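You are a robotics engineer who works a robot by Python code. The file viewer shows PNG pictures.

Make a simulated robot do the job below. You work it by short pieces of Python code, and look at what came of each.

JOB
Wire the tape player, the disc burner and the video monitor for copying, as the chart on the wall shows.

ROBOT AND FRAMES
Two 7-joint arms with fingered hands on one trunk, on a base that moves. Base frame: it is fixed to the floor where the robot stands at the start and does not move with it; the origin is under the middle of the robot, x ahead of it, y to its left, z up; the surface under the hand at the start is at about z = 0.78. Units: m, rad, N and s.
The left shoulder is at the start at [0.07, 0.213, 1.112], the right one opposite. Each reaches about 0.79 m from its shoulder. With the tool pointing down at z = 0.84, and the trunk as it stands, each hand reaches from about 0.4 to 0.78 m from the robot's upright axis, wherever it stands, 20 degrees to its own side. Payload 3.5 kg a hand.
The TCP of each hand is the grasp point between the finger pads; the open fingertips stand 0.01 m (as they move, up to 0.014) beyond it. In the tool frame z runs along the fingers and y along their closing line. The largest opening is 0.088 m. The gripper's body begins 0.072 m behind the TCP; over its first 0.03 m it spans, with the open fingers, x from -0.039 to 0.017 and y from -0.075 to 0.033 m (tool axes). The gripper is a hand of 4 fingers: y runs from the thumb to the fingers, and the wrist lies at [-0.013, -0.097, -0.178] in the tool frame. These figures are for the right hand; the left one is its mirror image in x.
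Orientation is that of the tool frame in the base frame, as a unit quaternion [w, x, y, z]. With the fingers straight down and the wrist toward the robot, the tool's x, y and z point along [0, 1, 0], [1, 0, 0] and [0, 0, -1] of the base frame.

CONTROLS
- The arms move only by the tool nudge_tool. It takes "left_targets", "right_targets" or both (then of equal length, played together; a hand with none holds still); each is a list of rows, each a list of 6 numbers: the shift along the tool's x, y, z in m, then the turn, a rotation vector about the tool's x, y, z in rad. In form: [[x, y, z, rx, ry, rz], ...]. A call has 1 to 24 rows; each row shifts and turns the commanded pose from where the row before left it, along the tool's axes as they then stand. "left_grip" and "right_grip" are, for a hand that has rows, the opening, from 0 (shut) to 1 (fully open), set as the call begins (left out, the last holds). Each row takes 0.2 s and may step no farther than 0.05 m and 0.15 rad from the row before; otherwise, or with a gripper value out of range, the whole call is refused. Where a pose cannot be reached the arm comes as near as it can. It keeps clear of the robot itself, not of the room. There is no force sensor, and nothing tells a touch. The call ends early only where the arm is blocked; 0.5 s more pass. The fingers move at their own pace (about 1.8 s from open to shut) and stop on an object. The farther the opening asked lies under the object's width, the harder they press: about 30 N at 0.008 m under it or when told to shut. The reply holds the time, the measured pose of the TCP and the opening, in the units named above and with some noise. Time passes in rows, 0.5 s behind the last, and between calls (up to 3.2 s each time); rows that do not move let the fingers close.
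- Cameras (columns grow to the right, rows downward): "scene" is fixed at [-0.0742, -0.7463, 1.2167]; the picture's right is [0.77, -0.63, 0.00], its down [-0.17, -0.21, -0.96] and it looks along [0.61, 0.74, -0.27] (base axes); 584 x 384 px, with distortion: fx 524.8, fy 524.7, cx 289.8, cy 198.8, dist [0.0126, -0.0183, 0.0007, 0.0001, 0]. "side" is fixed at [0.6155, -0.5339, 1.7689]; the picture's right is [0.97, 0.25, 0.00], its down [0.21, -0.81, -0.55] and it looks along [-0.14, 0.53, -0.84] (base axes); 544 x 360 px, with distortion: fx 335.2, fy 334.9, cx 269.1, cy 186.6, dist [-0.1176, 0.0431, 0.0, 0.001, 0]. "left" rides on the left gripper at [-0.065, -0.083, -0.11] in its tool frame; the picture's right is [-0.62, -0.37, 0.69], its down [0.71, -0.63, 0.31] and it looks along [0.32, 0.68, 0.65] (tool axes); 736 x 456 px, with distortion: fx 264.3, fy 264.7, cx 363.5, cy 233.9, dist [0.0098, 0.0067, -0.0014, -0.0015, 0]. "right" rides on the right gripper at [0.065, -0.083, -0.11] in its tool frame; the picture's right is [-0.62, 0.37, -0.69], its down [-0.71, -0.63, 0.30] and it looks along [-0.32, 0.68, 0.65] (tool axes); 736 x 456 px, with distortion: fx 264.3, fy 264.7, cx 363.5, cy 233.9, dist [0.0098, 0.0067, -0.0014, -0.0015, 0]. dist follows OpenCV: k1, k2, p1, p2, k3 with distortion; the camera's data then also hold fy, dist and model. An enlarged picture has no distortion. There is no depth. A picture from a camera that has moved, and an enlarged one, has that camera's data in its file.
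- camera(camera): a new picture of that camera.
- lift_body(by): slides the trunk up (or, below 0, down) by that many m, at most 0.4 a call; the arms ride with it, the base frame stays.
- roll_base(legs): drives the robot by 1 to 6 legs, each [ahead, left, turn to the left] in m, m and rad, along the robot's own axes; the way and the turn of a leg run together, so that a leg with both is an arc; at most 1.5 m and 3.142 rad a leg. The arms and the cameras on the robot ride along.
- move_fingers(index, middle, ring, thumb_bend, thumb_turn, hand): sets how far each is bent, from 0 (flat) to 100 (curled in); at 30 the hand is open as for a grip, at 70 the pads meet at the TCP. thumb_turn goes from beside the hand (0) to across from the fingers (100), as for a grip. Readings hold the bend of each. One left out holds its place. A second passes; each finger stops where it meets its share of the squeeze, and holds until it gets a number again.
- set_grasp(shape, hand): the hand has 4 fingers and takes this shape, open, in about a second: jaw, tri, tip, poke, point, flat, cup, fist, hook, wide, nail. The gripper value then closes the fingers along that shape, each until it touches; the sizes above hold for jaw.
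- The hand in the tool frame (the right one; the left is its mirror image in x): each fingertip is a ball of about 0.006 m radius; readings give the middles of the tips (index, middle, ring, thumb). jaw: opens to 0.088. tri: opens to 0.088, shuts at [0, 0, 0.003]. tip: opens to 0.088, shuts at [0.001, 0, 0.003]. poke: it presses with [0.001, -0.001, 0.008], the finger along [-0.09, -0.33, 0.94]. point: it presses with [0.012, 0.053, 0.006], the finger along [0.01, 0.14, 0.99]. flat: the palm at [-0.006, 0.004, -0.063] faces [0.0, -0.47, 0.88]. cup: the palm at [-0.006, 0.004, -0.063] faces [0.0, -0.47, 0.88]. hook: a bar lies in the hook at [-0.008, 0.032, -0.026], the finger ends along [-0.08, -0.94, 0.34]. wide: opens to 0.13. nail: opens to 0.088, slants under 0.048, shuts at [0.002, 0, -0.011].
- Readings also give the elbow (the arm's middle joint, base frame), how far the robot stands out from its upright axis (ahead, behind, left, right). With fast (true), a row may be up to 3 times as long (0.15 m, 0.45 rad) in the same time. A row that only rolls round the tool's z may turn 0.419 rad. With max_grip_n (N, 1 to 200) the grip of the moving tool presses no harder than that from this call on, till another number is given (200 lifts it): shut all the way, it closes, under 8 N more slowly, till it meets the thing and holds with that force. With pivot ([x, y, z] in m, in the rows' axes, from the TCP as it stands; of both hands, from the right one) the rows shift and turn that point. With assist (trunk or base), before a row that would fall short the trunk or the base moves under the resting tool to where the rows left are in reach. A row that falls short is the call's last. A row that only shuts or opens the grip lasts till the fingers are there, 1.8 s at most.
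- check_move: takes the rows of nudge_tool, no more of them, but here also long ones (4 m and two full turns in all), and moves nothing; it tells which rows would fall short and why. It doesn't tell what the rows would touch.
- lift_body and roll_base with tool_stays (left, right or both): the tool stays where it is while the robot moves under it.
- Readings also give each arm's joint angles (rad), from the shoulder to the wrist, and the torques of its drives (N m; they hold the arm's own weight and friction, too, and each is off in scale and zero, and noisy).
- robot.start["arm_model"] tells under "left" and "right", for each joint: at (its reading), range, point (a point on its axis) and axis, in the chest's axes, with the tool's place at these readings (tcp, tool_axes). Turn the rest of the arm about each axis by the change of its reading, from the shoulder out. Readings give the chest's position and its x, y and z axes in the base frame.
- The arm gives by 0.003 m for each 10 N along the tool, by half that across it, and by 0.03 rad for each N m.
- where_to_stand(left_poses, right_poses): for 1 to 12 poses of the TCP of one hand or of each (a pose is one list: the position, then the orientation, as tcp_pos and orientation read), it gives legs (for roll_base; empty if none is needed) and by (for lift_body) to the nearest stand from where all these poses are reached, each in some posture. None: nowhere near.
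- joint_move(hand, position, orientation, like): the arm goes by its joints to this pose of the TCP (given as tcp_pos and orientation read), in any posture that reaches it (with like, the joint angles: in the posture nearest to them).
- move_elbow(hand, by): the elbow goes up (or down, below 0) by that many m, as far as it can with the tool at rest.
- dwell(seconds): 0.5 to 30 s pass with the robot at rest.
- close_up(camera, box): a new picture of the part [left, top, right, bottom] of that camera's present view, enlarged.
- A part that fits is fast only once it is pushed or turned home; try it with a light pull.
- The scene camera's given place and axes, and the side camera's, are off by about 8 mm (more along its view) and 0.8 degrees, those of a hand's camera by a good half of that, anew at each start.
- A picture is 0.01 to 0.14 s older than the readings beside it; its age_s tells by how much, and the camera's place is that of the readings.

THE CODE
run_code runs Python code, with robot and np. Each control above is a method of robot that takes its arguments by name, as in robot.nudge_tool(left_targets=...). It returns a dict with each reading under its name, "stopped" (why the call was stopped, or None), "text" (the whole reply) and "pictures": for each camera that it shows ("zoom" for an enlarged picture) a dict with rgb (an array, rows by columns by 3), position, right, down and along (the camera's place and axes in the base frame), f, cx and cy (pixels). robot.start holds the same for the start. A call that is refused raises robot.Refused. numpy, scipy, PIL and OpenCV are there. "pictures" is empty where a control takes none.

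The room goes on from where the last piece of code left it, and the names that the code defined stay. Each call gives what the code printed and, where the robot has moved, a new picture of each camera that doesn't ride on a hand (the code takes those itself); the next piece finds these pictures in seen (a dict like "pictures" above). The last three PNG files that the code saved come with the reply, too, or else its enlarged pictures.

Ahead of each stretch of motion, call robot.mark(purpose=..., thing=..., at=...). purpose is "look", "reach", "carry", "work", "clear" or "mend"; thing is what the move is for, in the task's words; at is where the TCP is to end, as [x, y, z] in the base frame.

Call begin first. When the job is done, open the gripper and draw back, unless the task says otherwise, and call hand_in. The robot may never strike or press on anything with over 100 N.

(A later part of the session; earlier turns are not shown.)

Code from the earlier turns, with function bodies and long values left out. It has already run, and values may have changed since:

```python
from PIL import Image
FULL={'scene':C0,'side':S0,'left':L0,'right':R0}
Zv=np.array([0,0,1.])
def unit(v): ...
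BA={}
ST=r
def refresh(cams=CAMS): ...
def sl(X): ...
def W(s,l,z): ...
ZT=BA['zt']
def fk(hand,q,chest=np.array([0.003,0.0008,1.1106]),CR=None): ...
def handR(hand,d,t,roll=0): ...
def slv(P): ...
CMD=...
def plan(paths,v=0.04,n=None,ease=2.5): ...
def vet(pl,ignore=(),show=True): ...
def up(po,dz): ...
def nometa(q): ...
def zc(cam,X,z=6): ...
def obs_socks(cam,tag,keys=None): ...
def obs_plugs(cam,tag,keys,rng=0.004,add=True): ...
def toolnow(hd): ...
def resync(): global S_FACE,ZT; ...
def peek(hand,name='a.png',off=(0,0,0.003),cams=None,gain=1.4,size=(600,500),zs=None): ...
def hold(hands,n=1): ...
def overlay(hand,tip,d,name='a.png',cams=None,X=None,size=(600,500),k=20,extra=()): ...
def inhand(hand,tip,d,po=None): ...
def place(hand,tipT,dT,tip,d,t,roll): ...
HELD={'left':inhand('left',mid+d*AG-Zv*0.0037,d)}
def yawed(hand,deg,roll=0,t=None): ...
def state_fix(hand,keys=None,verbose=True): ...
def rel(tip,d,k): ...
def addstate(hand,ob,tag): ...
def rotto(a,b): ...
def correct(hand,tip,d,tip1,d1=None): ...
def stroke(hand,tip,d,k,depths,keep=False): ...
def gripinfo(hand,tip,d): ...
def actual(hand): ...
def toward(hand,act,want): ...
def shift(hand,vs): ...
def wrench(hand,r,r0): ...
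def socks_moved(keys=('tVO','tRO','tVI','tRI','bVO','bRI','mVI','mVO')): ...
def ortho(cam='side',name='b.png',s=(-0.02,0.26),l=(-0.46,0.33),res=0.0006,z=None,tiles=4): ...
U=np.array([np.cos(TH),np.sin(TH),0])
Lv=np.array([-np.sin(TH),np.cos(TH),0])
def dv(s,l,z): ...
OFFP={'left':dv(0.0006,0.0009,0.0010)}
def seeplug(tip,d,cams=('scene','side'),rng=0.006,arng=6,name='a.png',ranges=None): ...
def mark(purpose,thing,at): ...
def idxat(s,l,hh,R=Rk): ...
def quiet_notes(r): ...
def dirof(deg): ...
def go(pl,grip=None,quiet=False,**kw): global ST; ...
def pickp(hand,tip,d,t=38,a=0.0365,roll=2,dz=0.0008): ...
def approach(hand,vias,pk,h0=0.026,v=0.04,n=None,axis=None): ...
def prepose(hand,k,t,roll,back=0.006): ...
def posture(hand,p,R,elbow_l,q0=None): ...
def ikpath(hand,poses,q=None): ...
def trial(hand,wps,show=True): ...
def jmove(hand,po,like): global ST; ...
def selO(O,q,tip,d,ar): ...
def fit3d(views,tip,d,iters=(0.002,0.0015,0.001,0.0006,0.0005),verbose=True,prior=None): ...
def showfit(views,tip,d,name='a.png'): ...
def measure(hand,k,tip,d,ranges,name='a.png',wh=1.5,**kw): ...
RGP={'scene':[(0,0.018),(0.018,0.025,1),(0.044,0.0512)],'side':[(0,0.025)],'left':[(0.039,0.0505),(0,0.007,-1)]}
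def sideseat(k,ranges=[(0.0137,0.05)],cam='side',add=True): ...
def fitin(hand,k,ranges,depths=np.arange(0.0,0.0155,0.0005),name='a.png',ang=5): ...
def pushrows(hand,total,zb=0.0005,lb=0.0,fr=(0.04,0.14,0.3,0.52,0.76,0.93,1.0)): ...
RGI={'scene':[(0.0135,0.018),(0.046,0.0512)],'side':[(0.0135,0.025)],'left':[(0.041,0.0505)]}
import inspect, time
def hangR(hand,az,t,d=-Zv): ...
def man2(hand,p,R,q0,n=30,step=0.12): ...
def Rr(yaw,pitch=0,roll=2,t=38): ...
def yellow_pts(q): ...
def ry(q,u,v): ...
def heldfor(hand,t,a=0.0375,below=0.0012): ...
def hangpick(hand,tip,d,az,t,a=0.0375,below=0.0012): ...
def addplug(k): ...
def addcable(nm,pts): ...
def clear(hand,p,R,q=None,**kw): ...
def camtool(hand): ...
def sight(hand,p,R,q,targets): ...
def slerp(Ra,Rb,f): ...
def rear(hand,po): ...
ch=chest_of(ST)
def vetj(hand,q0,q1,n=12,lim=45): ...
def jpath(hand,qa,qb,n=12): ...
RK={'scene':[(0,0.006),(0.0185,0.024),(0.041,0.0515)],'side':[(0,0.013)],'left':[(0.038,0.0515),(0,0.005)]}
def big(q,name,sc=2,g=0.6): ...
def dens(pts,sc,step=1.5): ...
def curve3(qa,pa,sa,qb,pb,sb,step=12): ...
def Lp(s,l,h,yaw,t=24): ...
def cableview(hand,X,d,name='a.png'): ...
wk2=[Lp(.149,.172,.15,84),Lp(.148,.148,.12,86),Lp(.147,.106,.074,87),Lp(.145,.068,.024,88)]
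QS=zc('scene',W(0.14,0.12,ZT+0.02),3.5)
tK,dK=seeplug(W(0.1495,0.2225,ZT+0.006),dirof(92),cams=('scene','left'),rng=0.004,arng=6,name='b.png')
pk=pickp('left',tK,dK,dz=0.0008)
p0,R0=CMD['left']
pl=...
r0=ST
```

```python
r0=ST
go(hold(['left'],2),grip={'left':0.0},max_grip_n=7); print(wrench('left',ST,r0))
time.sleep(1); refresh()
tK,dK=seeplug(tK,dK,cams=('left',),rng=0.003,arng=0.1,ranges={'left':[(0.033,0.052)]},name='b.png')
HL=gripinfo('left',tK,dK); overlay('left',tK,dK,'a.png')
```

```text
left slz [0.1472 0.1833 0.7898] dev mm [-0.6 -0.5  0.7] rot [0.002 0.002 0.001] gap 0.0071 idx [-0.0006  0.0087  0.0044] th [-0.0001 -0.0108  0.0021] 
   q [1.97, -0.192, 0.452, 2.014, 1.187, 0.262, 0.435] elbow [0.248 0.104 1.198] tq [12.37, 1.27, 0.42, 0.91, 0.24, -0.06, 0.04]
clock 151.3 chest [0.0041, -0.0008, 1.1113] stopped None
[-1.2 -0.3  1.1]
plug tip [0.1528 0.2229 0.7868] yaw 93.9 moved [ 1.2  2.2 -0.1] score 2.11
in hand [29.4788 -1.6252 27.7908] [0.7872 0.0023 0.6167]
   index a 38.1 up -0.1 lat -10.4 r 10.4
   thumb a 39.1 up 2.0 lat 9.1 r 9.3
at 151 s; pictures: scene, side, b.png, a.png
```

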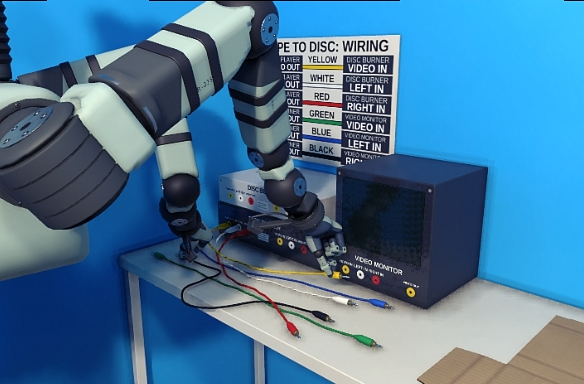

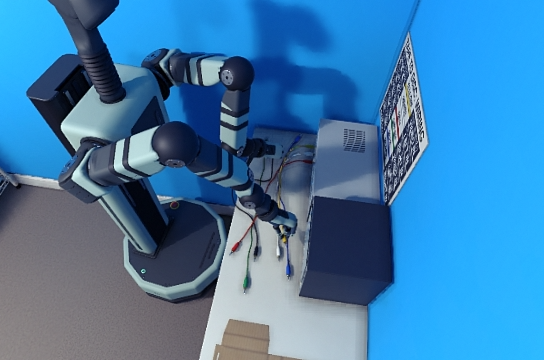

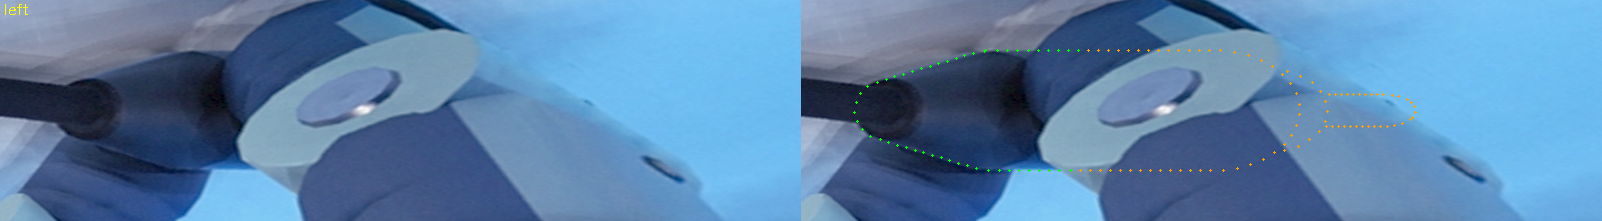

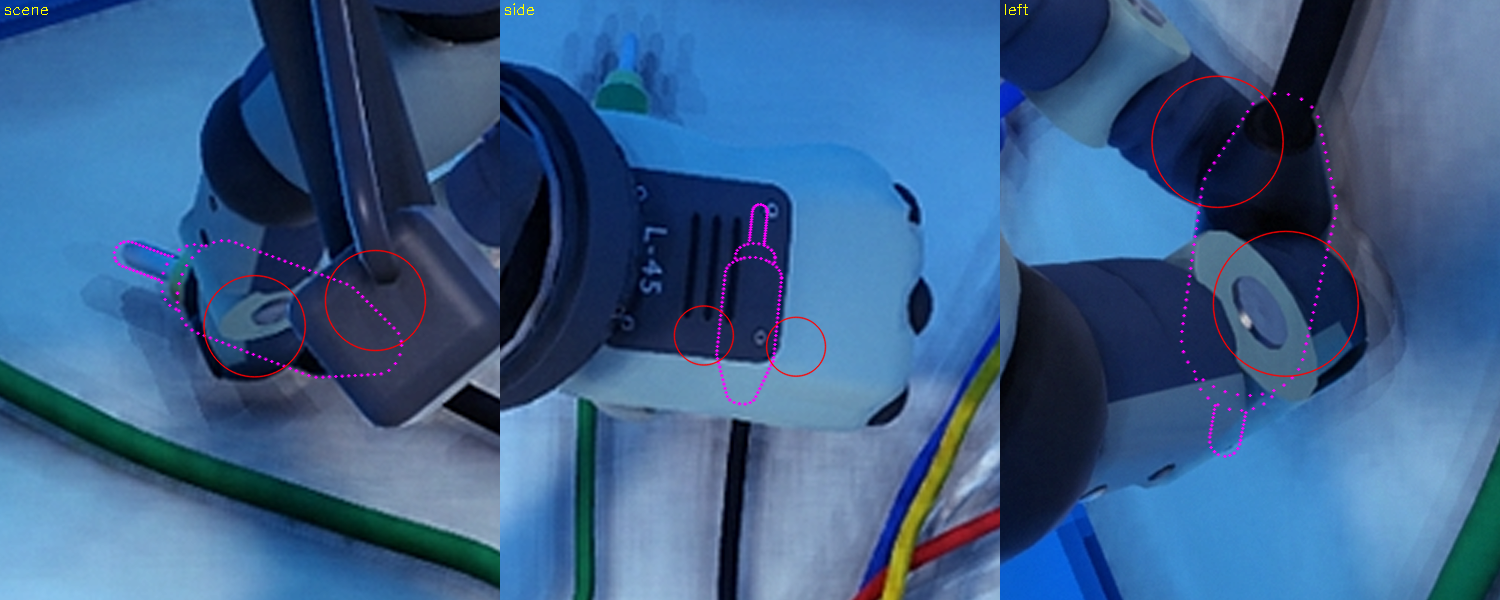

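```python
HELD['left']=(np.array([0.0295,-0.002,0.0268]),unit([0.80,-0.04,0.60]))
p0,R0=CMD['left']; pre=prepose('left','bRO',38,12,back=0.007)
wps=[(p0+dv(0.0,-0.002,0.03),R0),(W(0.095,0.138,ZT+0.098),slerp(R0,pre[1],0.45))]
pl=plan({'left':wps},v=0.046); vet(pl); qa=ikpath('left',pl['left']); el=sl(fk('left',qa,ch)[2][3])[1]; print(el); assert el<0.215
mark('carry','black plug to disc burner RIGHT OUT',pre[0])
go(pl,max_grip_n=8)
refresh()
qa=np.array(ST['left_joint angles']); q1=posture('left',*pre,0.175); vetj('left',qa,q1)
p,R=toolnow('left'); tip=p+R@HELD['left'][0]; d=R@HELD['left'][1]
t2,d2=measure('left',None,tip,d,RK,name='a.png',iters=(0.002,0.002,0.0015,0.001,0.0006,0.0005))
HL=gripinfo('left',t2,d2)
```

```text
left 9 rows; ikerr 0.0000 q [ 2.32  0.12  0.49  2.2   0.76  0.57 -0.59] {'table': (11, 0, 0), 'red': (33, 5, 0), 'white': (21, 3, 0), 'yellow': (9, 3, 0)} | ['every row is in reach']
0.1977314380647141
left slz [0.0951 0.1382 0.8803] dev mm [0.1 0.2 1.5] rot [-0.002 -0.001 -0.002] gap 0.0062 idx [-0.0006  0.0087  0.0044] th [-0.001  -0.0105  0.0011] 
   q [2.32, 0.124, 0.506, 2.208, 0.785, 0.572, -0.586] elbow [0.277 0.199 1.296] tq [13.49, 0.79, 0.77, -0.53, 0.22, 0.49, -0.02]
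clock 153.5 chest [0.0041, -0.0004, 1.1111] stopped None
q1 [ 2.36 -0.04 -0.33  1.93 -0.77  0.09 -1.77] {'tape': (42, 0, 0.92), 'burner': (35, 9, 0.92), 'wallL': (41, 22, 1.0), 'tLO': (44, 1, 0.67), 'tRO': (29, 0, 0.58), 'red': (16, 0, 0.42), 'white': (30, 1, 0.5), 'yellow': (31, 1, 0.42)}
[[ 0.096  0.137  0.881  0.073  0.169  0.879  2.916]
 [ 0.096  0.141  0.858  0.07   0.171  0.854 -0.257]
 [ 0.091  0.142  0.846  0.062  0.169  0.84  -3.264]
 [ 0.081  0.141  0.844  0.049  0.164  0.836 -5.349]
 [ 0.069  0.14   0.852  0.034  0.157  0.844 -5.766]
 [ 0.056  0.137  0.87   0.018  0.146  0.864 -4.004]
 [ 0.047  0.133  0.898  0.007  0.134  0.895 -0.   ]]
state fix left ['bVI', 'bLI', 'bRI', 'tVI', 'tLI', 'tRI'] [-0.5 -0.2 -0.3 -0.1  0.5 -0.7] res [ 0.   0.1  0.2  0.3 -0.  -0.4 -0.   0.2  0.  -0.3 -0.1  0. ]
fit [('scene', 173, 188, 0.08), ('side', 93, 110, 0.45), ('left', 114, 151, 0.13)] sd [0.05 0.06 0.04 0.03 0.03]
in hand [29.0464 -2.78   27.0568] [ 0.803  -0.0275  0.5954]
   index a 37.6 up 0.5 lat -10.5 r 10.5
   thumb a 39.4 up 3.0 lat 8.8 r 9.3
at 153 s; pictures: scene, side, a.png
```

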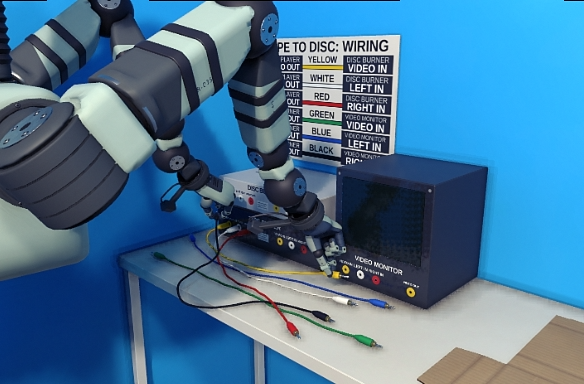

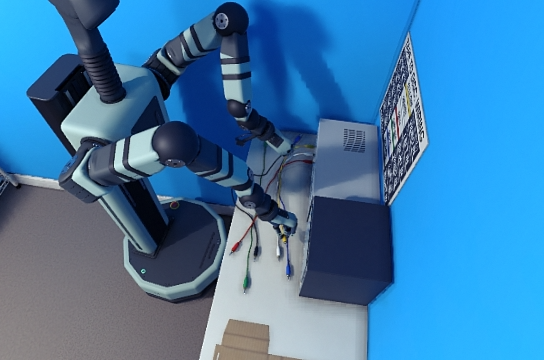

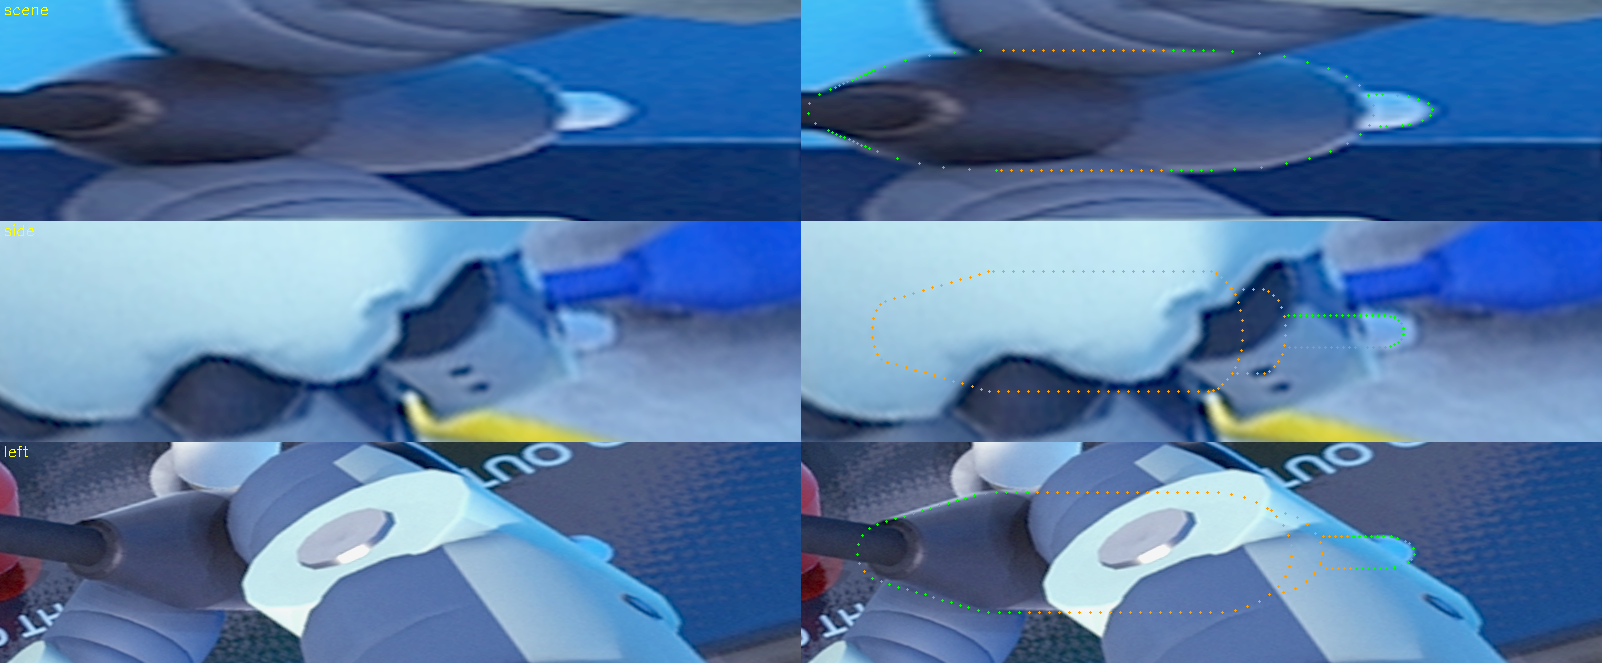

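```python
HELD['left']=(np.array([0.0292,-0.0042,0.0264]),unit([0.825,-0.075,0.56]))
pre=prepose('left','bRO',38,12,back=0.006)
q1=posture('left',*pre,0.175); vetj('left',qa,q1)
jmove('left',pre,q1)
refresh()
p,R=toolnow('left'); tip=p+R@HELD['left'][0]; d=R@HELD['left'][1]
tip,d=measure('left','bRO',tip,d,RGP,name='a.png',iters=(0.003,0.003,0.002,0.0015,0.001,0.0006,0.0005))
HL=gripinfo('left',tip,d); print('offset',(HL[0][2]*HL[1][0]-HL[0][0]*HL[1][2])*1000)
```

```text
q1 [ 2.36 -0.04 -0.34  1.88 -0.79  0.   -1.73] {'tape': (40, 9, 0.67), 'burner': (31, 9, 0.92), 'wallL': (39, 22, 1.0), 'tLO': (42, 1, 0.67), 'tRO': (27, 0, 0.58), 'red': (15, 0, 0.42), 'white': (29, 1, 0.5), 'yellow': (31, 1, 0.42)}
[[ 0.096  0.137  0.881  0.075  0.17   0.879  5.815]
 [ 0.095  0.141  0.857  0.072  0.173  0.854  2.215]
 [ 0.089  0.142  0.845  0.063  0.171  0.839 -1.284]
 [ 0.078  0.14   0.843  0.048  0.165  0.835 -3.885]
 [ 0.065  0.138  0.852  0.032  0.157  0.844 -4.799]
 [ 0.053  0.135  0.871  0.016  0.147  0.864 -3.504]
 [ 0.045  0.132  0.9    0.006  0.134  0.895 -0.   ]]
left slz [0.0444 0.1327 0.9007] dev mm [-0.7  1.1  0.8] rot [-0.001  0.    -0.   ] gap 0.0062 idx [-0.0006  0.0087  0.0044] th [-0.001  -0.0105  0.0011] 
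   q [2.367, -0.037, -0.33, 1.89, -0.782, 0.003, -1.742] elbow [0.29  0.175 1.303] tq [13.87, -0.51, -2.22, -2.29, -0.81, 0.38, -0.03]
clock 156.0 chest [0.004, 0.0014, 1.1102] stopped None
state fix left ['bLO', 'tVI', 'tLI', 'tRI', 'mVI', 'mLI'] [-0.2  0.3  0.1  0.9  0.3 -0.5] res [-0.   0.2  0.  -0.1 -0.1 -0.  -0.   0.   0.  -0.1  0.1  0. ]
fit [('scene', 212, 225, 0.12), ('side', 249, 250, 0.17), ('left', 96, 107, 0.11)] sd [0.02 0.04 0.03 0.04 0.04]
tip vs bRO (s,l,z) mm [ 5.33 -0.33 -0.48] yaw/pitch deg [-0.8 -1.5]
in hand [29.5932 -3.8598 27.2803] [ 0.8132 -0.0574  0.5792]
   index a 38.5 up 1.1 lat -10.4 r 10.4
   thumb a 39.7 up 3.6 lat 8.9 r 9.6
offset 5.044217034185127
at 156 s; pictures: scene, side, a.png
```

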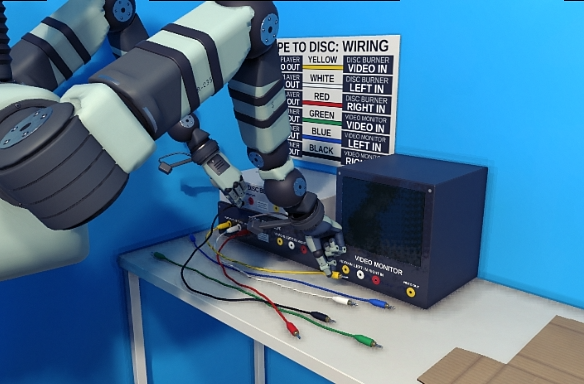

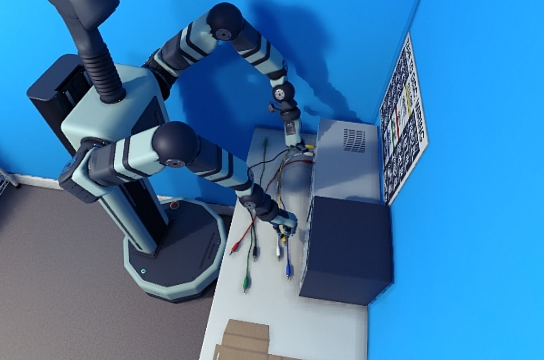

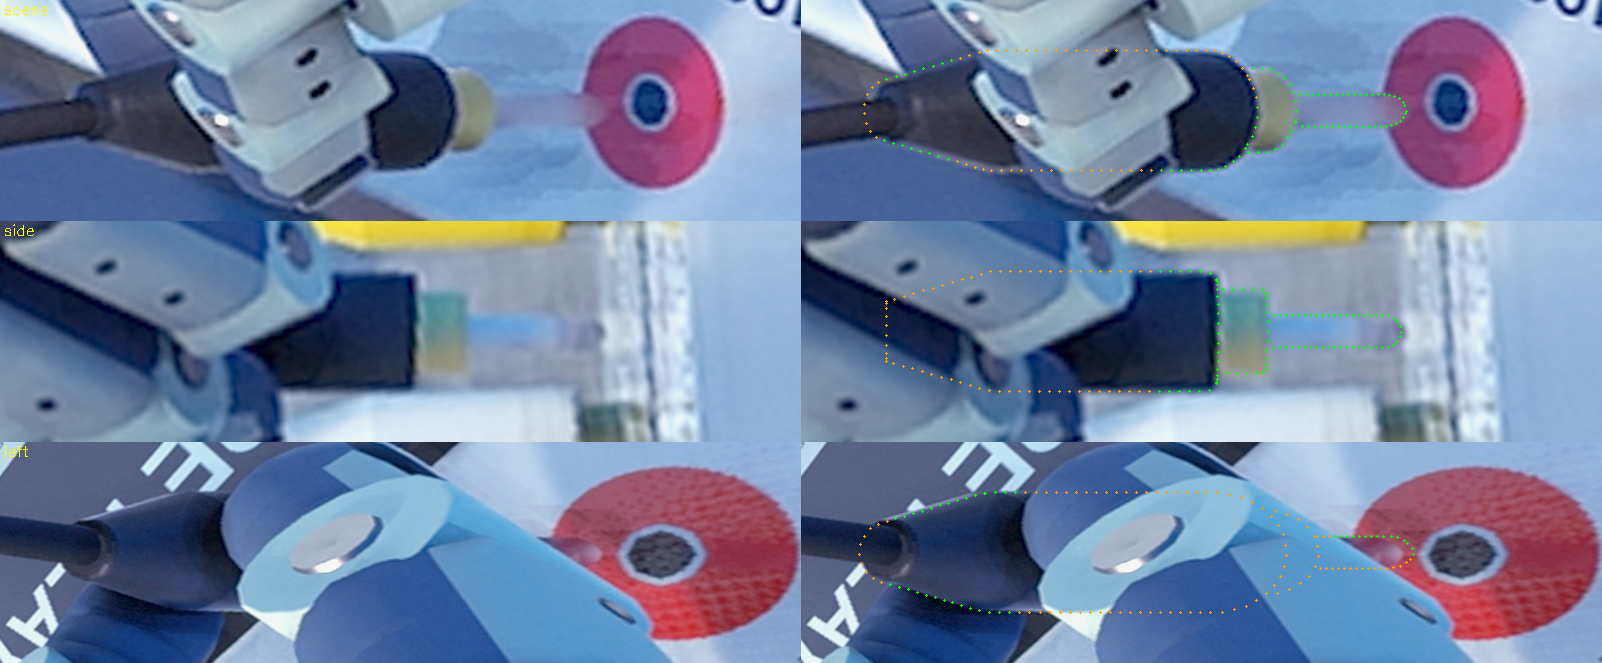

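```python
r_free=ST
S=BA['sock']['bRO']
def stroke2(hand,tip,d,k,depths,zb=0.0006,lb=0.0008,keep=True):
    S=BA['sock'][k]; sg=1 if hand=='left' else -1
    return {hand:[correct(hand,tip,d,S+U*x+(Zv*zb+Lv*lb*sg)*np.clip((x-0.002)/0.008,0,1),d if keep else None) for x in depths]}
mark('work','black plug into disc burner RIGHT OUT',CMD['left'][0]+U*0.019)
go(stroke2('left',tip,d,'bRO',[-0.003,0.001,0.0055,0.0095,0.0115]),max_grip_n=9)
print(wrench('left',ST,r_free))
refresh()
tip,d=fitin('left','bRO',RGI,ang=7); gripinfo('left',tip,d)
```

```text
left slz [0.0279 0.1316 0.9026] dev mm [-0.4 -1.1  1.6] rot [-0.003 -0.002  0.001] gap 0.0045 idx [-0.002   0.0031  0.0015] th [-0.0013 -0.0069  0.0006] 
   q [2.342, -0.024, -0.325, 1.812, -0.773, -0.033, -1.705] elbow [0.28  0.181 1.296] tq [14.14, -0.29, -2.51, -2.6, -0.61, 0.32, 0.0]
clock 157.5 chest [0.0038, 0.0014, 1.1102] stopped None
[-0.3 -1.  -0.6]
bRO depth 3.4 mm yaw -5.2 pitch 8.0 score 3.00
in hand [22.2908 -2.4037 23.6633] [ 0.9041 -0.0138  0.4271]
   index a 31.5 up 9.7 lat -5.1 r 10.9
   thumb a 31.1 up 10.8 lat 4.9 r 11.8
at 157 s; pictures: scene, side, a.png
```

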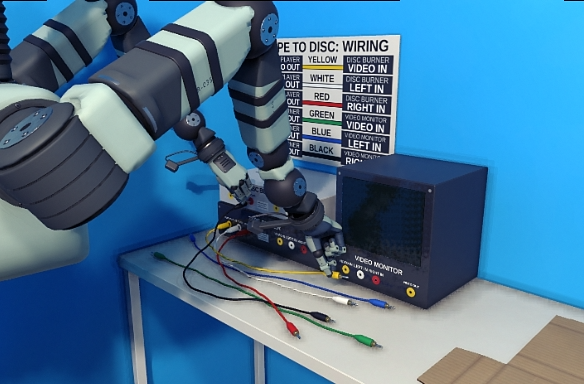

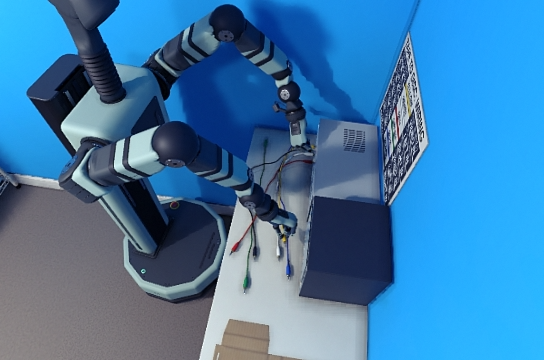

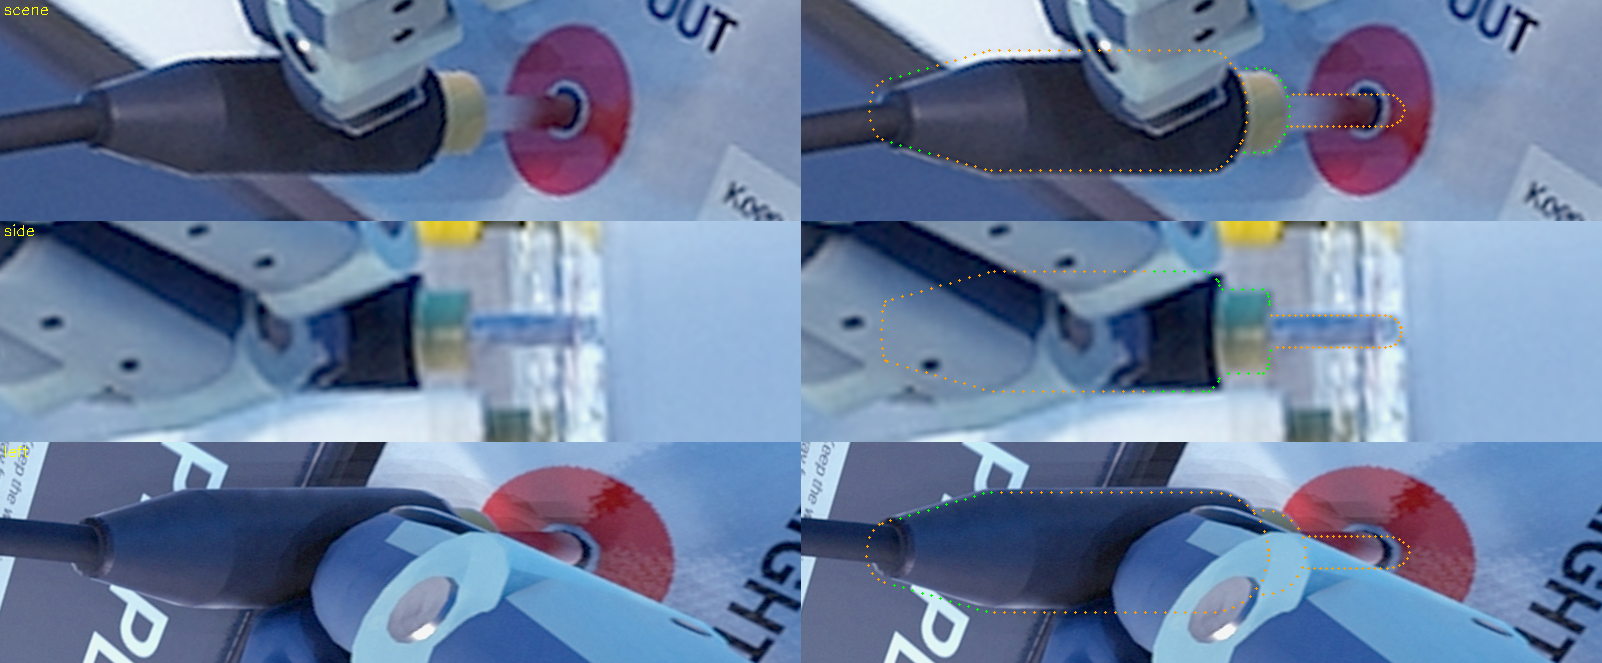

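```python
refresh()
tip,d=measure('left','bRO',tip,d,{'scene':[(0.004,0.021),(0.04,0.0512)],'side':[(0.004,0.021)],'left':[(0.033,0.0505)]},name='a.png',iters=(0.0015,0.001,0.0006,0.0005))
def regrip_pose(hand,tip,d,yaw,roll,t=38,a=0.0372,below=0.0015,off=-0.0008):
    """commanded pose that puts the fingertips beside a plug standing in a socket"""
    R=handR(hand,dirof(yaw),t,roll); upv=unit(np.cross(R[:,1],d)); upv*=np.sign(upv[2])
    G=tip-d*a-upv*below; want=(G-R@np.array([0,off,0.0028]),R); return toward(hand,camtool(hand),want)
yawp=np.degrees(np.arcsin(d@Lv))
tg=regrip_pose('left',tip,d,yawp-2,12); print(sl(tg[0])-sl(CMD['left'][0]), sl(camtool('left')[0])-sl(CMD['left'][0]))
p0,R0=CMD['left']
pl={'left':[(p0+Zv*0.0008,R0),(p0+(tg[0]-p0)*0.15+Zv*0.0016,slerp(R0,tg[1],0.3)),(p0+(tg[0]-p0)*0.65+Zv*0.001,slerp(R0,tg[1],0.8)),tg]}; vet(pl)
```

```text
state fix left ['bVO', 'bLO', 'tVI', 'tLI', 'mVI', 'mLI'] [-1.2  0.1 -0.3  0.7  0.8  0.2] res [ 0.2  0.3 -0.1 -0.2 -0.  -0.2 -0.2 -0.   0.1  0.1  0.2  0.1]
fit [('scene', 214, 227, 0.09), ('side', 147, 147, 0.17), ('left', 91, 96, 0.1)] sd [0.03 0.06 0.05 0.05 0.04]
tip vs bRO (s,l,z) mm [-3.84  0.59 -0.1 ] yaw/pitch deg [-3.8  7.7]
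[ 0.0061  0.0041 -0.0119] [ 0.0001 -0.0006  0.0013]
left 4 rows; ikerr 0.0000 q [ 2.31 -0.   -0.34  1.86 -0.81  0.08 -1.85] {'tape': (30, 0, 2), 'burner': (16, 9, 0), 'wallL': (28, 22, 3)} | ['every row is in reach']
at 157 s; pictures: scene, side, a.png
```

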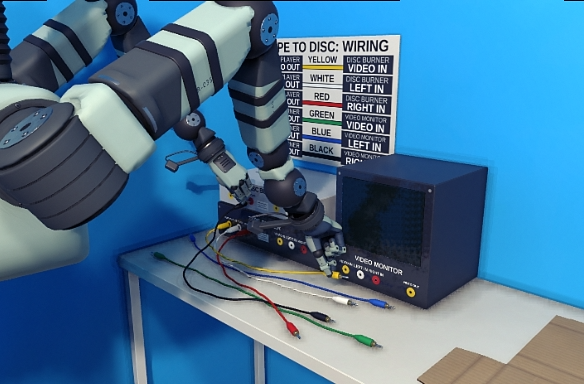

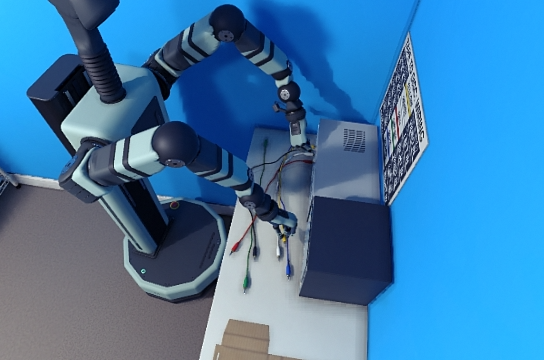

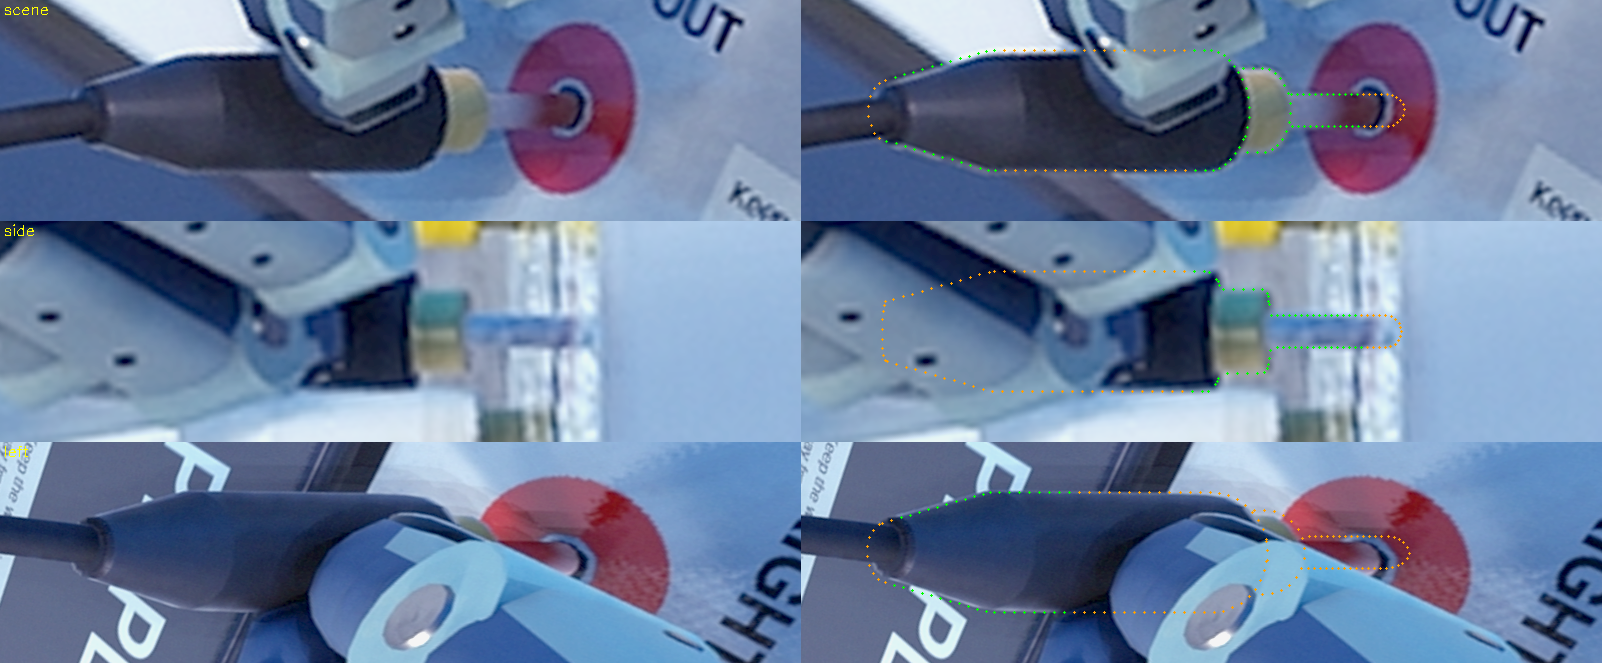

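```python
mark('mend','black plug in disc burner RIGHT OUT, new grip',tg[0])
go(pl,grip={'left':0.22},quiet=True)
go(hold(['left'],1),grip={'left':0.0},max_grip_n=10)
refresh()
tip,d=fitin('left','bRO',RGI,ang=9); gripinfo('left',tip,d)
```

```text
left slz [0.0341 0.1367 0.8894] dev mm [-0.3 -0.1  0.4] rot [ 0.    -0.    -0.001] gap 0.006 idx [-0.0012  0.0027  0.0014] th [ 0.0006 -0.0049  0.0013] 
   q [2.313, -0.005, -0.34, 1.878, -0.81, 0.082, -1.862] elbow [0.276 0.188 1.292] tq [14.65, -0.99, -2.13, -1.88, -0.86, 0.34, 0.01]
clock 160.6 chest [0.0041, 0.0017, 1.1102] stopped None
bRO depth 3.3 mm yaw 1.5 pitch -5.2 score 3.05
in hand [33.7853 -2.5579 19.4975] [ 0.706  -0.1073  0.7   ]
   index a 37.9 up -11.8 lat -1.2 r 11.8
   thumb a 35.9 up -10.4 lat 6.2 r 12.2
at 161 s; pictures: scene, side, a.png
```

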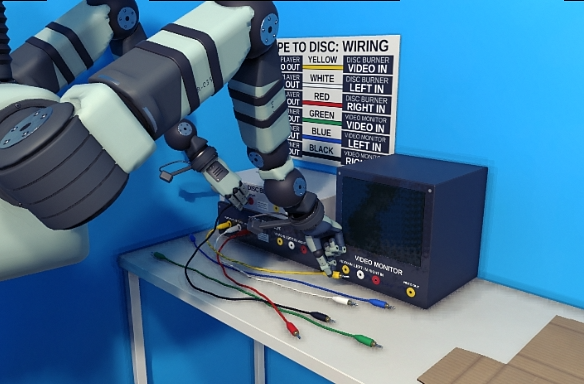

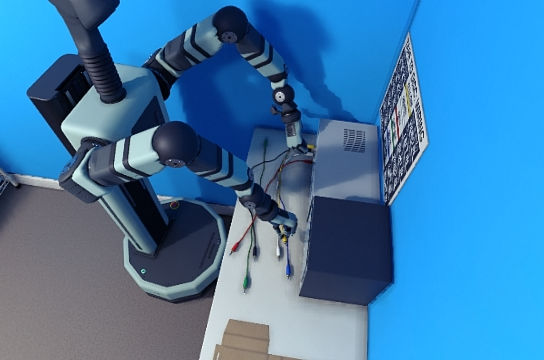

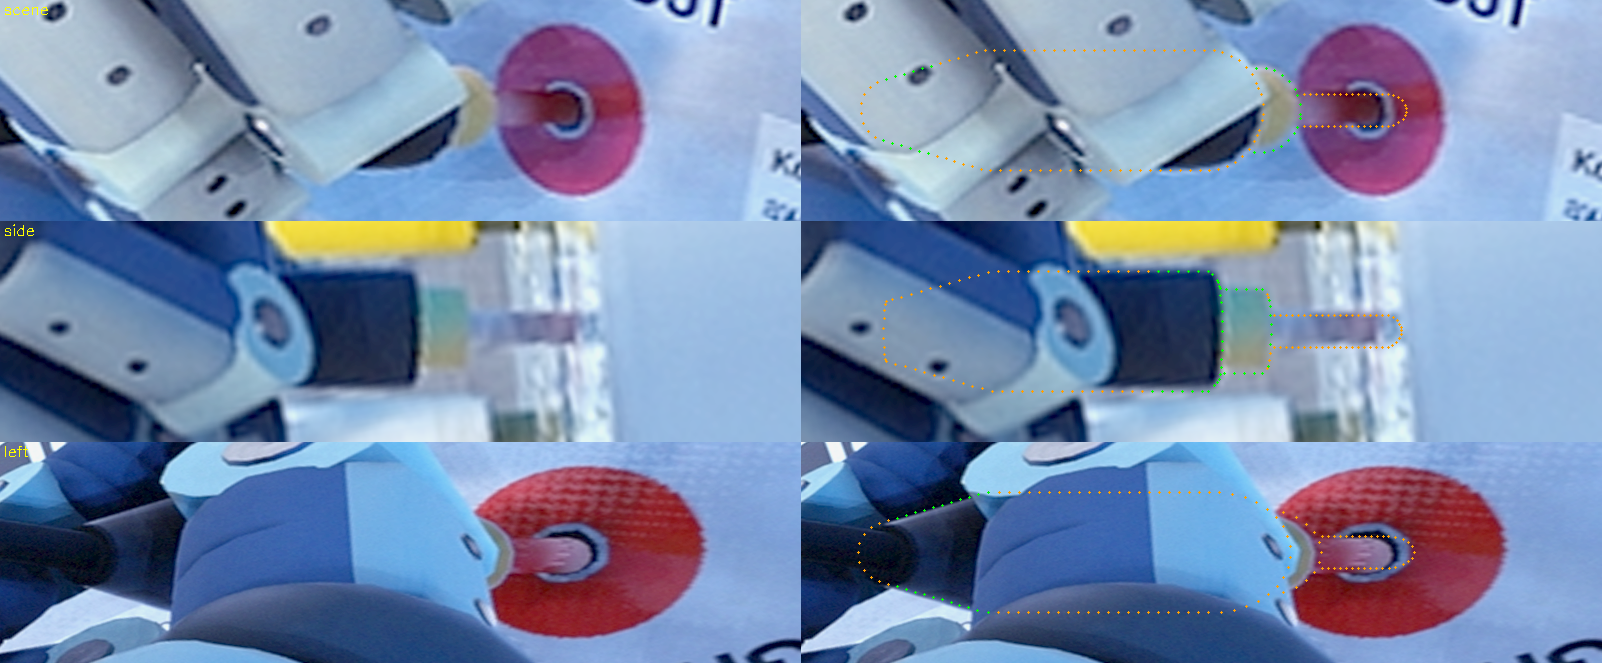

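```python
dg=unit(U+Zv*np.radians(4)+Lv*np.radians(-1)); tg=regrip_pose('left',S+dg*0.0033,dg,-4,12,below=0.001); print(sl(tg[0])-sl(CMD['left'][0]))
p0,R0=CMD['left']
go({'left':[(p0,R0),(p0+(tg[0]-p0)*0.4,slerp(R0,tg[1],0.5)),tg]},grip={'left':0.2})
time.sleep(1); refresh()
tip,d=fitin('left','bRO',RGI,ang=9); gripinfo('left',tip,d)
```

```text
[ 0.0003 -0.0031  0.0048]
left slz [0.0344 0.1349 0.894 ] dev mm [-0.2  1.2  0.2] rot [ 0.003  0.004 -0.005] gap 0.0184 idx [-0.0002  0.0149  0.0029] th [ 0.     -0.0158  0.0025] 
   q [2.334, -0.023, -0.332, 1.892, -0.789, 0.094, -1.819] elbow [0.283 0.181 1.295] tq [14.74, -1.47, -1.93, -2.03, -0.75, 0.28, 0.01]
clock 162.8 chest [0.0039, 0.0016, 1.1102] stopped None
bRO depth 12.2 mm yaw -9.0 pitch -5.8 score 1.68
in hand [36.7999 -1.3227 29.4236] [0.7344 0.1024 0.6709]
   index a 43.3 up -5.4 lat -20.8 r 21.5
   thumb a 46.6 up -4.9 lat 9.8 r 10.9
at 163 s; pictures: scene, side, a.png
```

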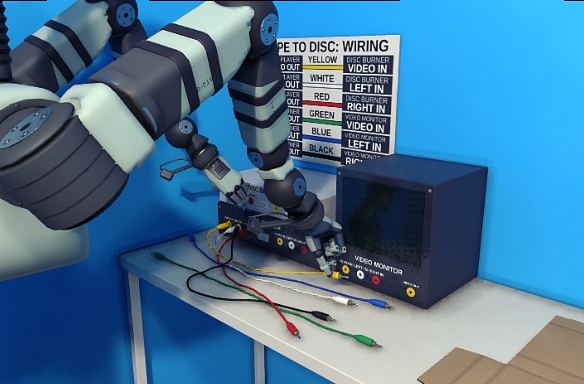

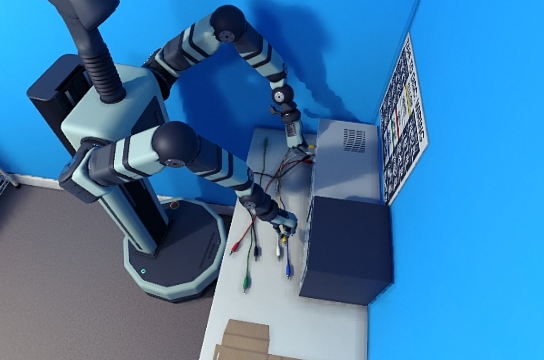

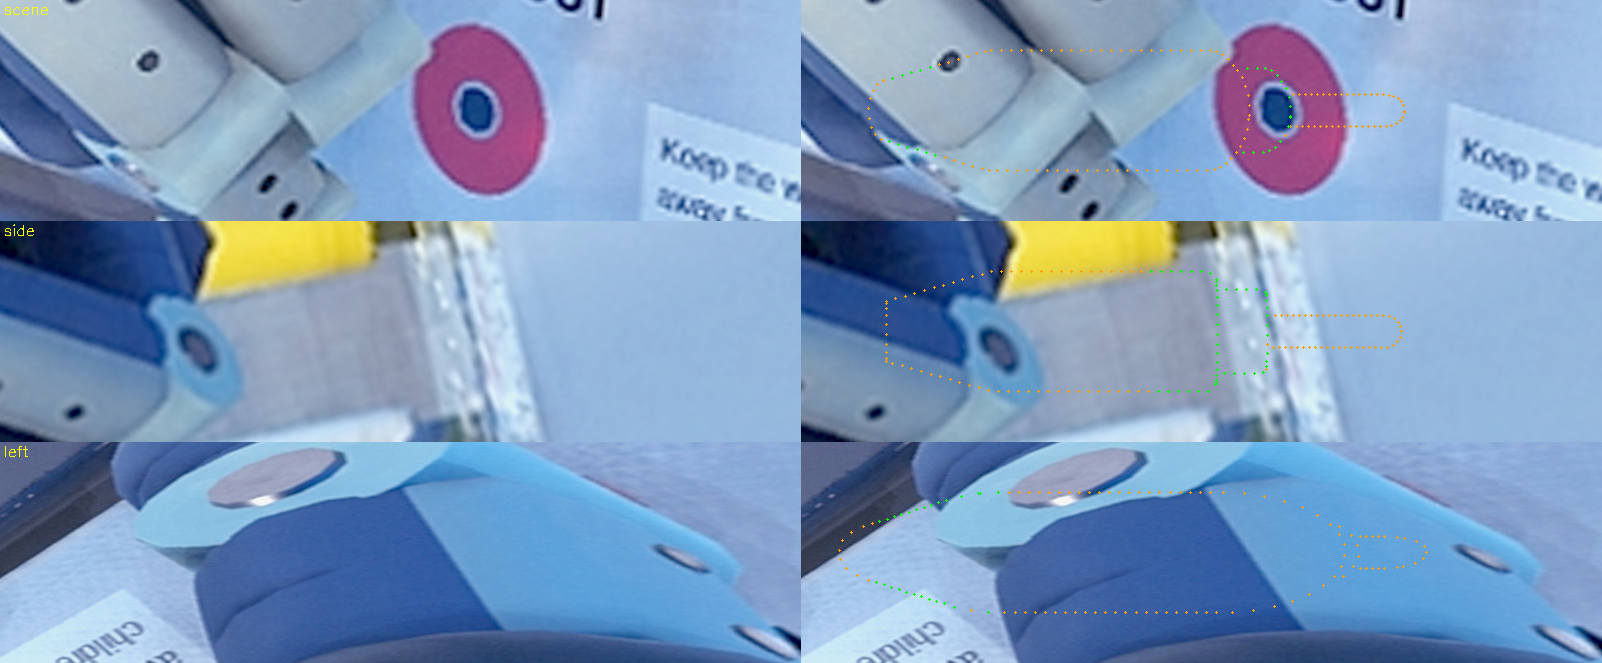

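```python
refresh()
o=ortho('side','b.png')
Xc=W(0.09,0.13,ZT+0.02)
QS=zc('scene',Xc,5); QD=zc('side',Xc,6); big(QS,'a.png')
im=FULL['left']['rgb']; Image.fromarray(im).resize((1472,912),Image.BICUBIC).save('c.png')
```

```text
at 163 s; pictures: b.png, a.png, c.png
```

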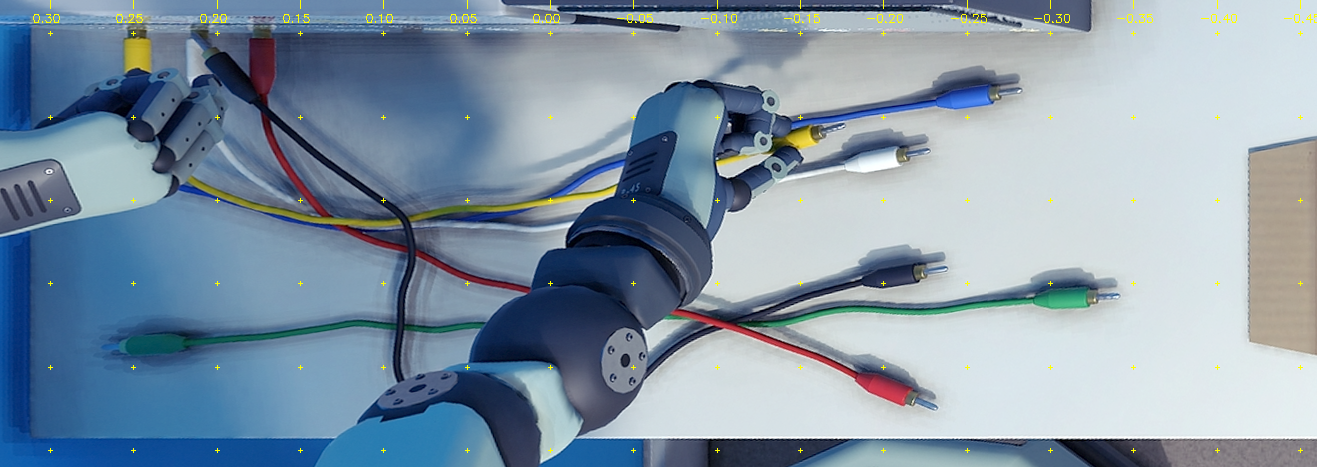

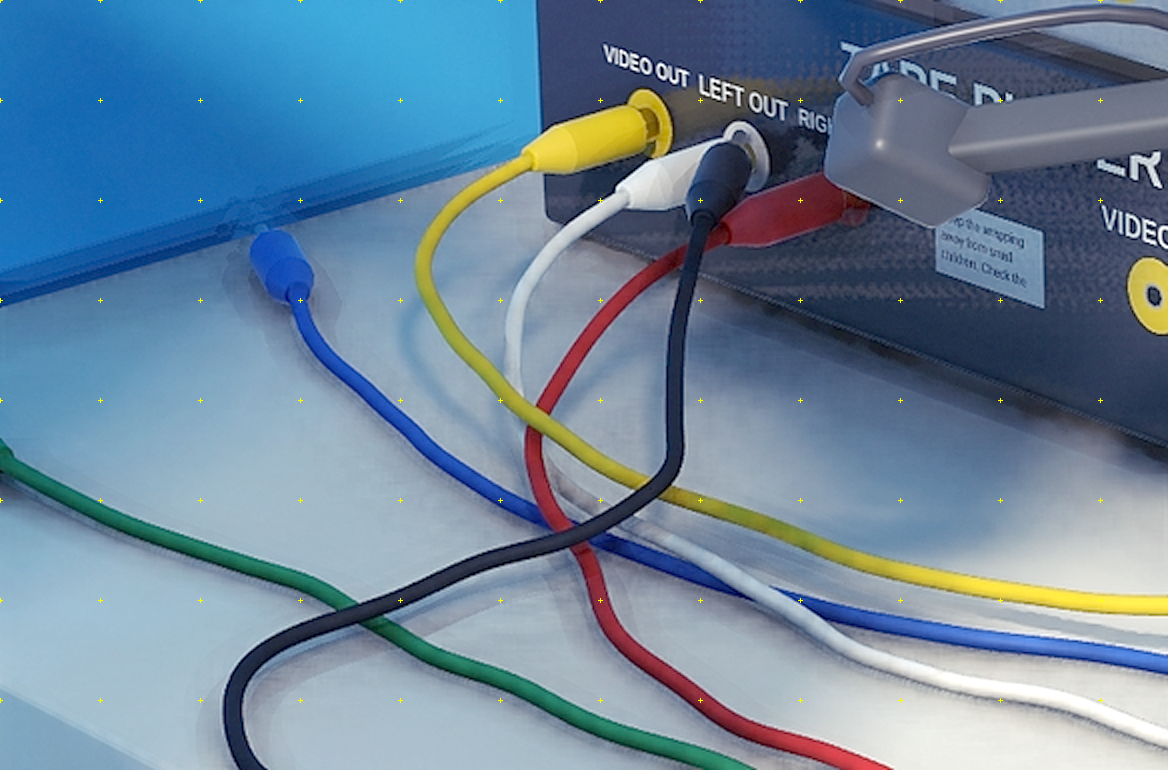

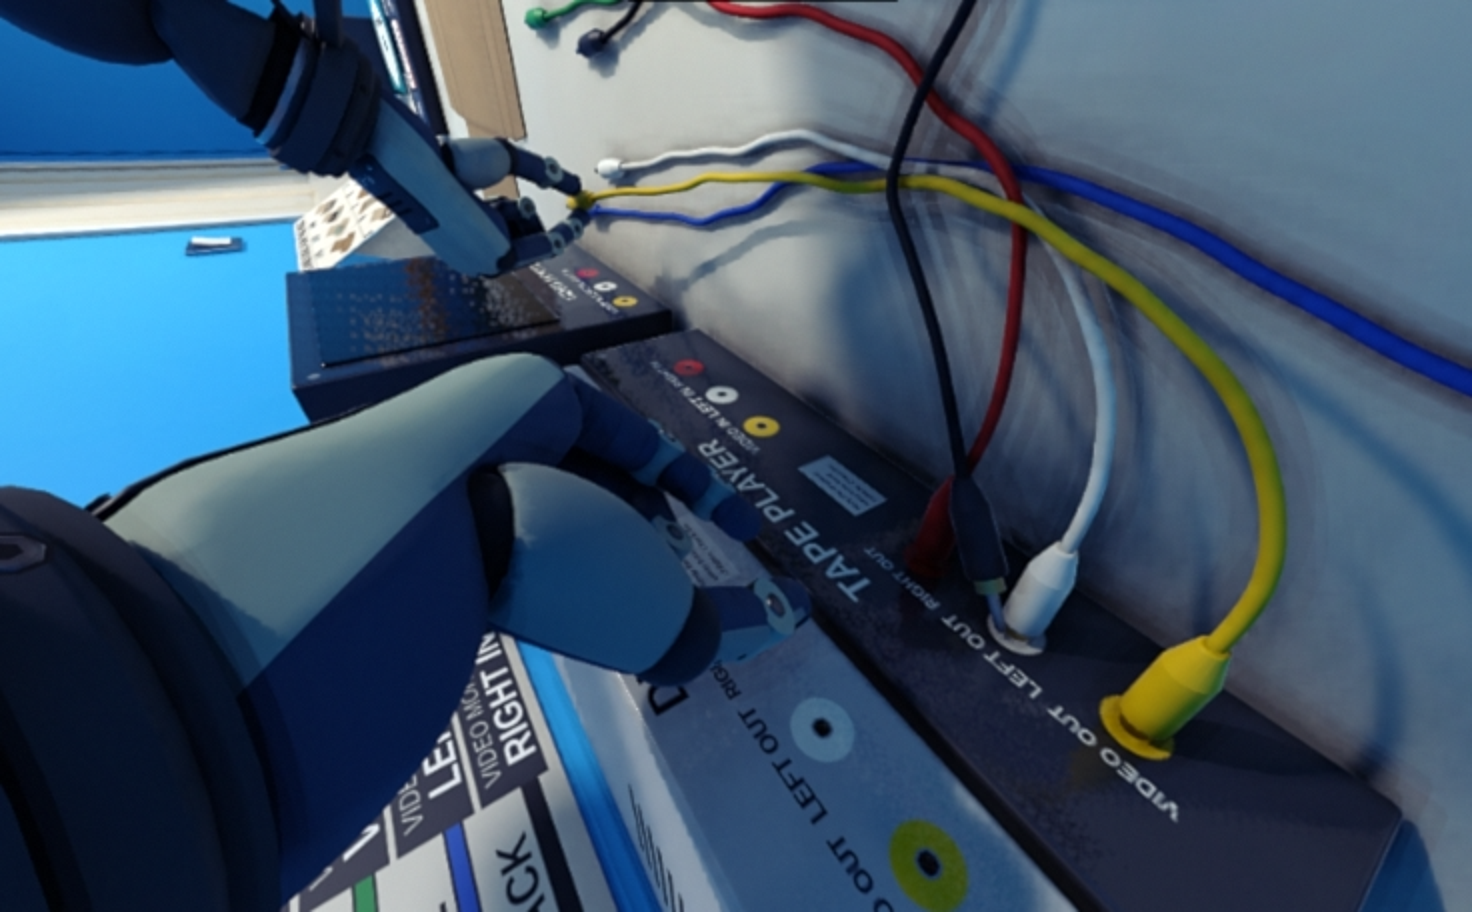

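```python
p,R=camtool('right'); tt=p+R@HELD['right'][0]; dd=R@HELD['right'][1]
tt,dd=measure('right',None,tt,dd,{'scene':[(0,0.024),(0.044,0.0512)],'side':[(0,0.026)],'right':[(0.041,0.0505)]},name='a.png',iters=(0.003,0.003,0.002,0.0015,0.001,0.0006))
HR=gripinfo('right',tt,dd); print('offset',(HR[0][2]*-HR[1][0]+HR[0][0]*HR[1][2])*1000,'t',np.degrees(np.arcsin(HR[1][2])), ST['right_fingertips'])
overlay('right',tt,dd,'b.png',k=30)
print(ST['text'])
```

```text
state fix right ['tRI', 'mVI', 'mVO'] [-0.1 -0.3 -2.3 -0.   1.   0.5] res [-0.1 -0.  -0.1  0.3  0.  -0.2]
fit [('scene', 104, 251, 0.16), ('side', 212, 225, 0.25), ('right', 56, 56, 0.15)] sd [0.04 0.06 0.06 0.07 0.08]
in hand [-32.6086  -0.9336  15.6966] [-0.9483  0.0402  0.3148]
   index a 36.2 up 2.0 lat 9.3 r 9.5
   thumb a 37.3 up 2.0 lat -9.0 r 9.2
offset 4.621826712870513 t 18.3458654107463 [[0.0014, 0.0069, 0.0023], [-0.0065, -0.0018, -0.0484], [-0.0205, -0.0042, -0.0536], [0.0018, -0.0114, 0.0022]]
clock: 162.8
left_tcp_pos: [0.5522, 0.1965, 0.894]
left_orientation: [-0.105, 0.941, -0.017, 0.32]
left_finger_gap: 0.0184
left_shape: tip
left_bend: [61.0, 93.0, 95.0, 61.0, 100.0]
left_fingertips: [[-0.0002, 0.0149, 0.0029], [0.0072, -0.0031, -0.0401], [0.021, -0.006, -0.0464], [0.0, -0.0158, 0.0025]]
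left_joint angles: [2.334, -0.023, -0.332, 1.892, -0.789, 0.094, -1.819]
left_joint torques: [14.74, -1.47, -1.93, -2.03, -0.75, 0.28, 0.01]
left_elbow: [0.3005, 0.2152, 1.295]
right_tcp_pos: [0.5567, -0.0993, 0.8315]
right_orientation: [0.139, 0.531, 0.829, -0.11]
right_finger_gap: 0.0064
right_shape: tip
right_bend: [68.0, 99.0, 100.0, 66.0, 100.0]
right_fingertips: [[0.0014, 0.0069, 0.0023], [-0.0065, -0.0018, -0.0484], [-0.0205, -0.0042, -0.0536], [0.0018, -0.0114, 0.0022]]
right_joint angles: [2.189, -0.127, 0.374, 1.784, 0.414, 0.271, -0.34]
right_joint torques: [13.3, 1.49, 0.81, -3.43, 0.16, 0.42, 0.01]
right_elbow: [0.3236, -0.1647, 1.2588]
left joints allow a turn about the tool's z of: [0.873, -2.618]
trunk travel left (down, up): [-0.675, 0.165]
robot x, y, heading: [0.0018, 0.0003, 0.001]
stands out: [0.59, 0.265, 0.338, 0.272]
chest position: [0.0039, 0.0016, 1.1102]
chest axes: [[1.0, 0.0, -0.0035], [0.0, 1.0, -0.0005], [0.0035, 0.0005, 1.0]]
at 163 s; pictures: a.png, b.png
```

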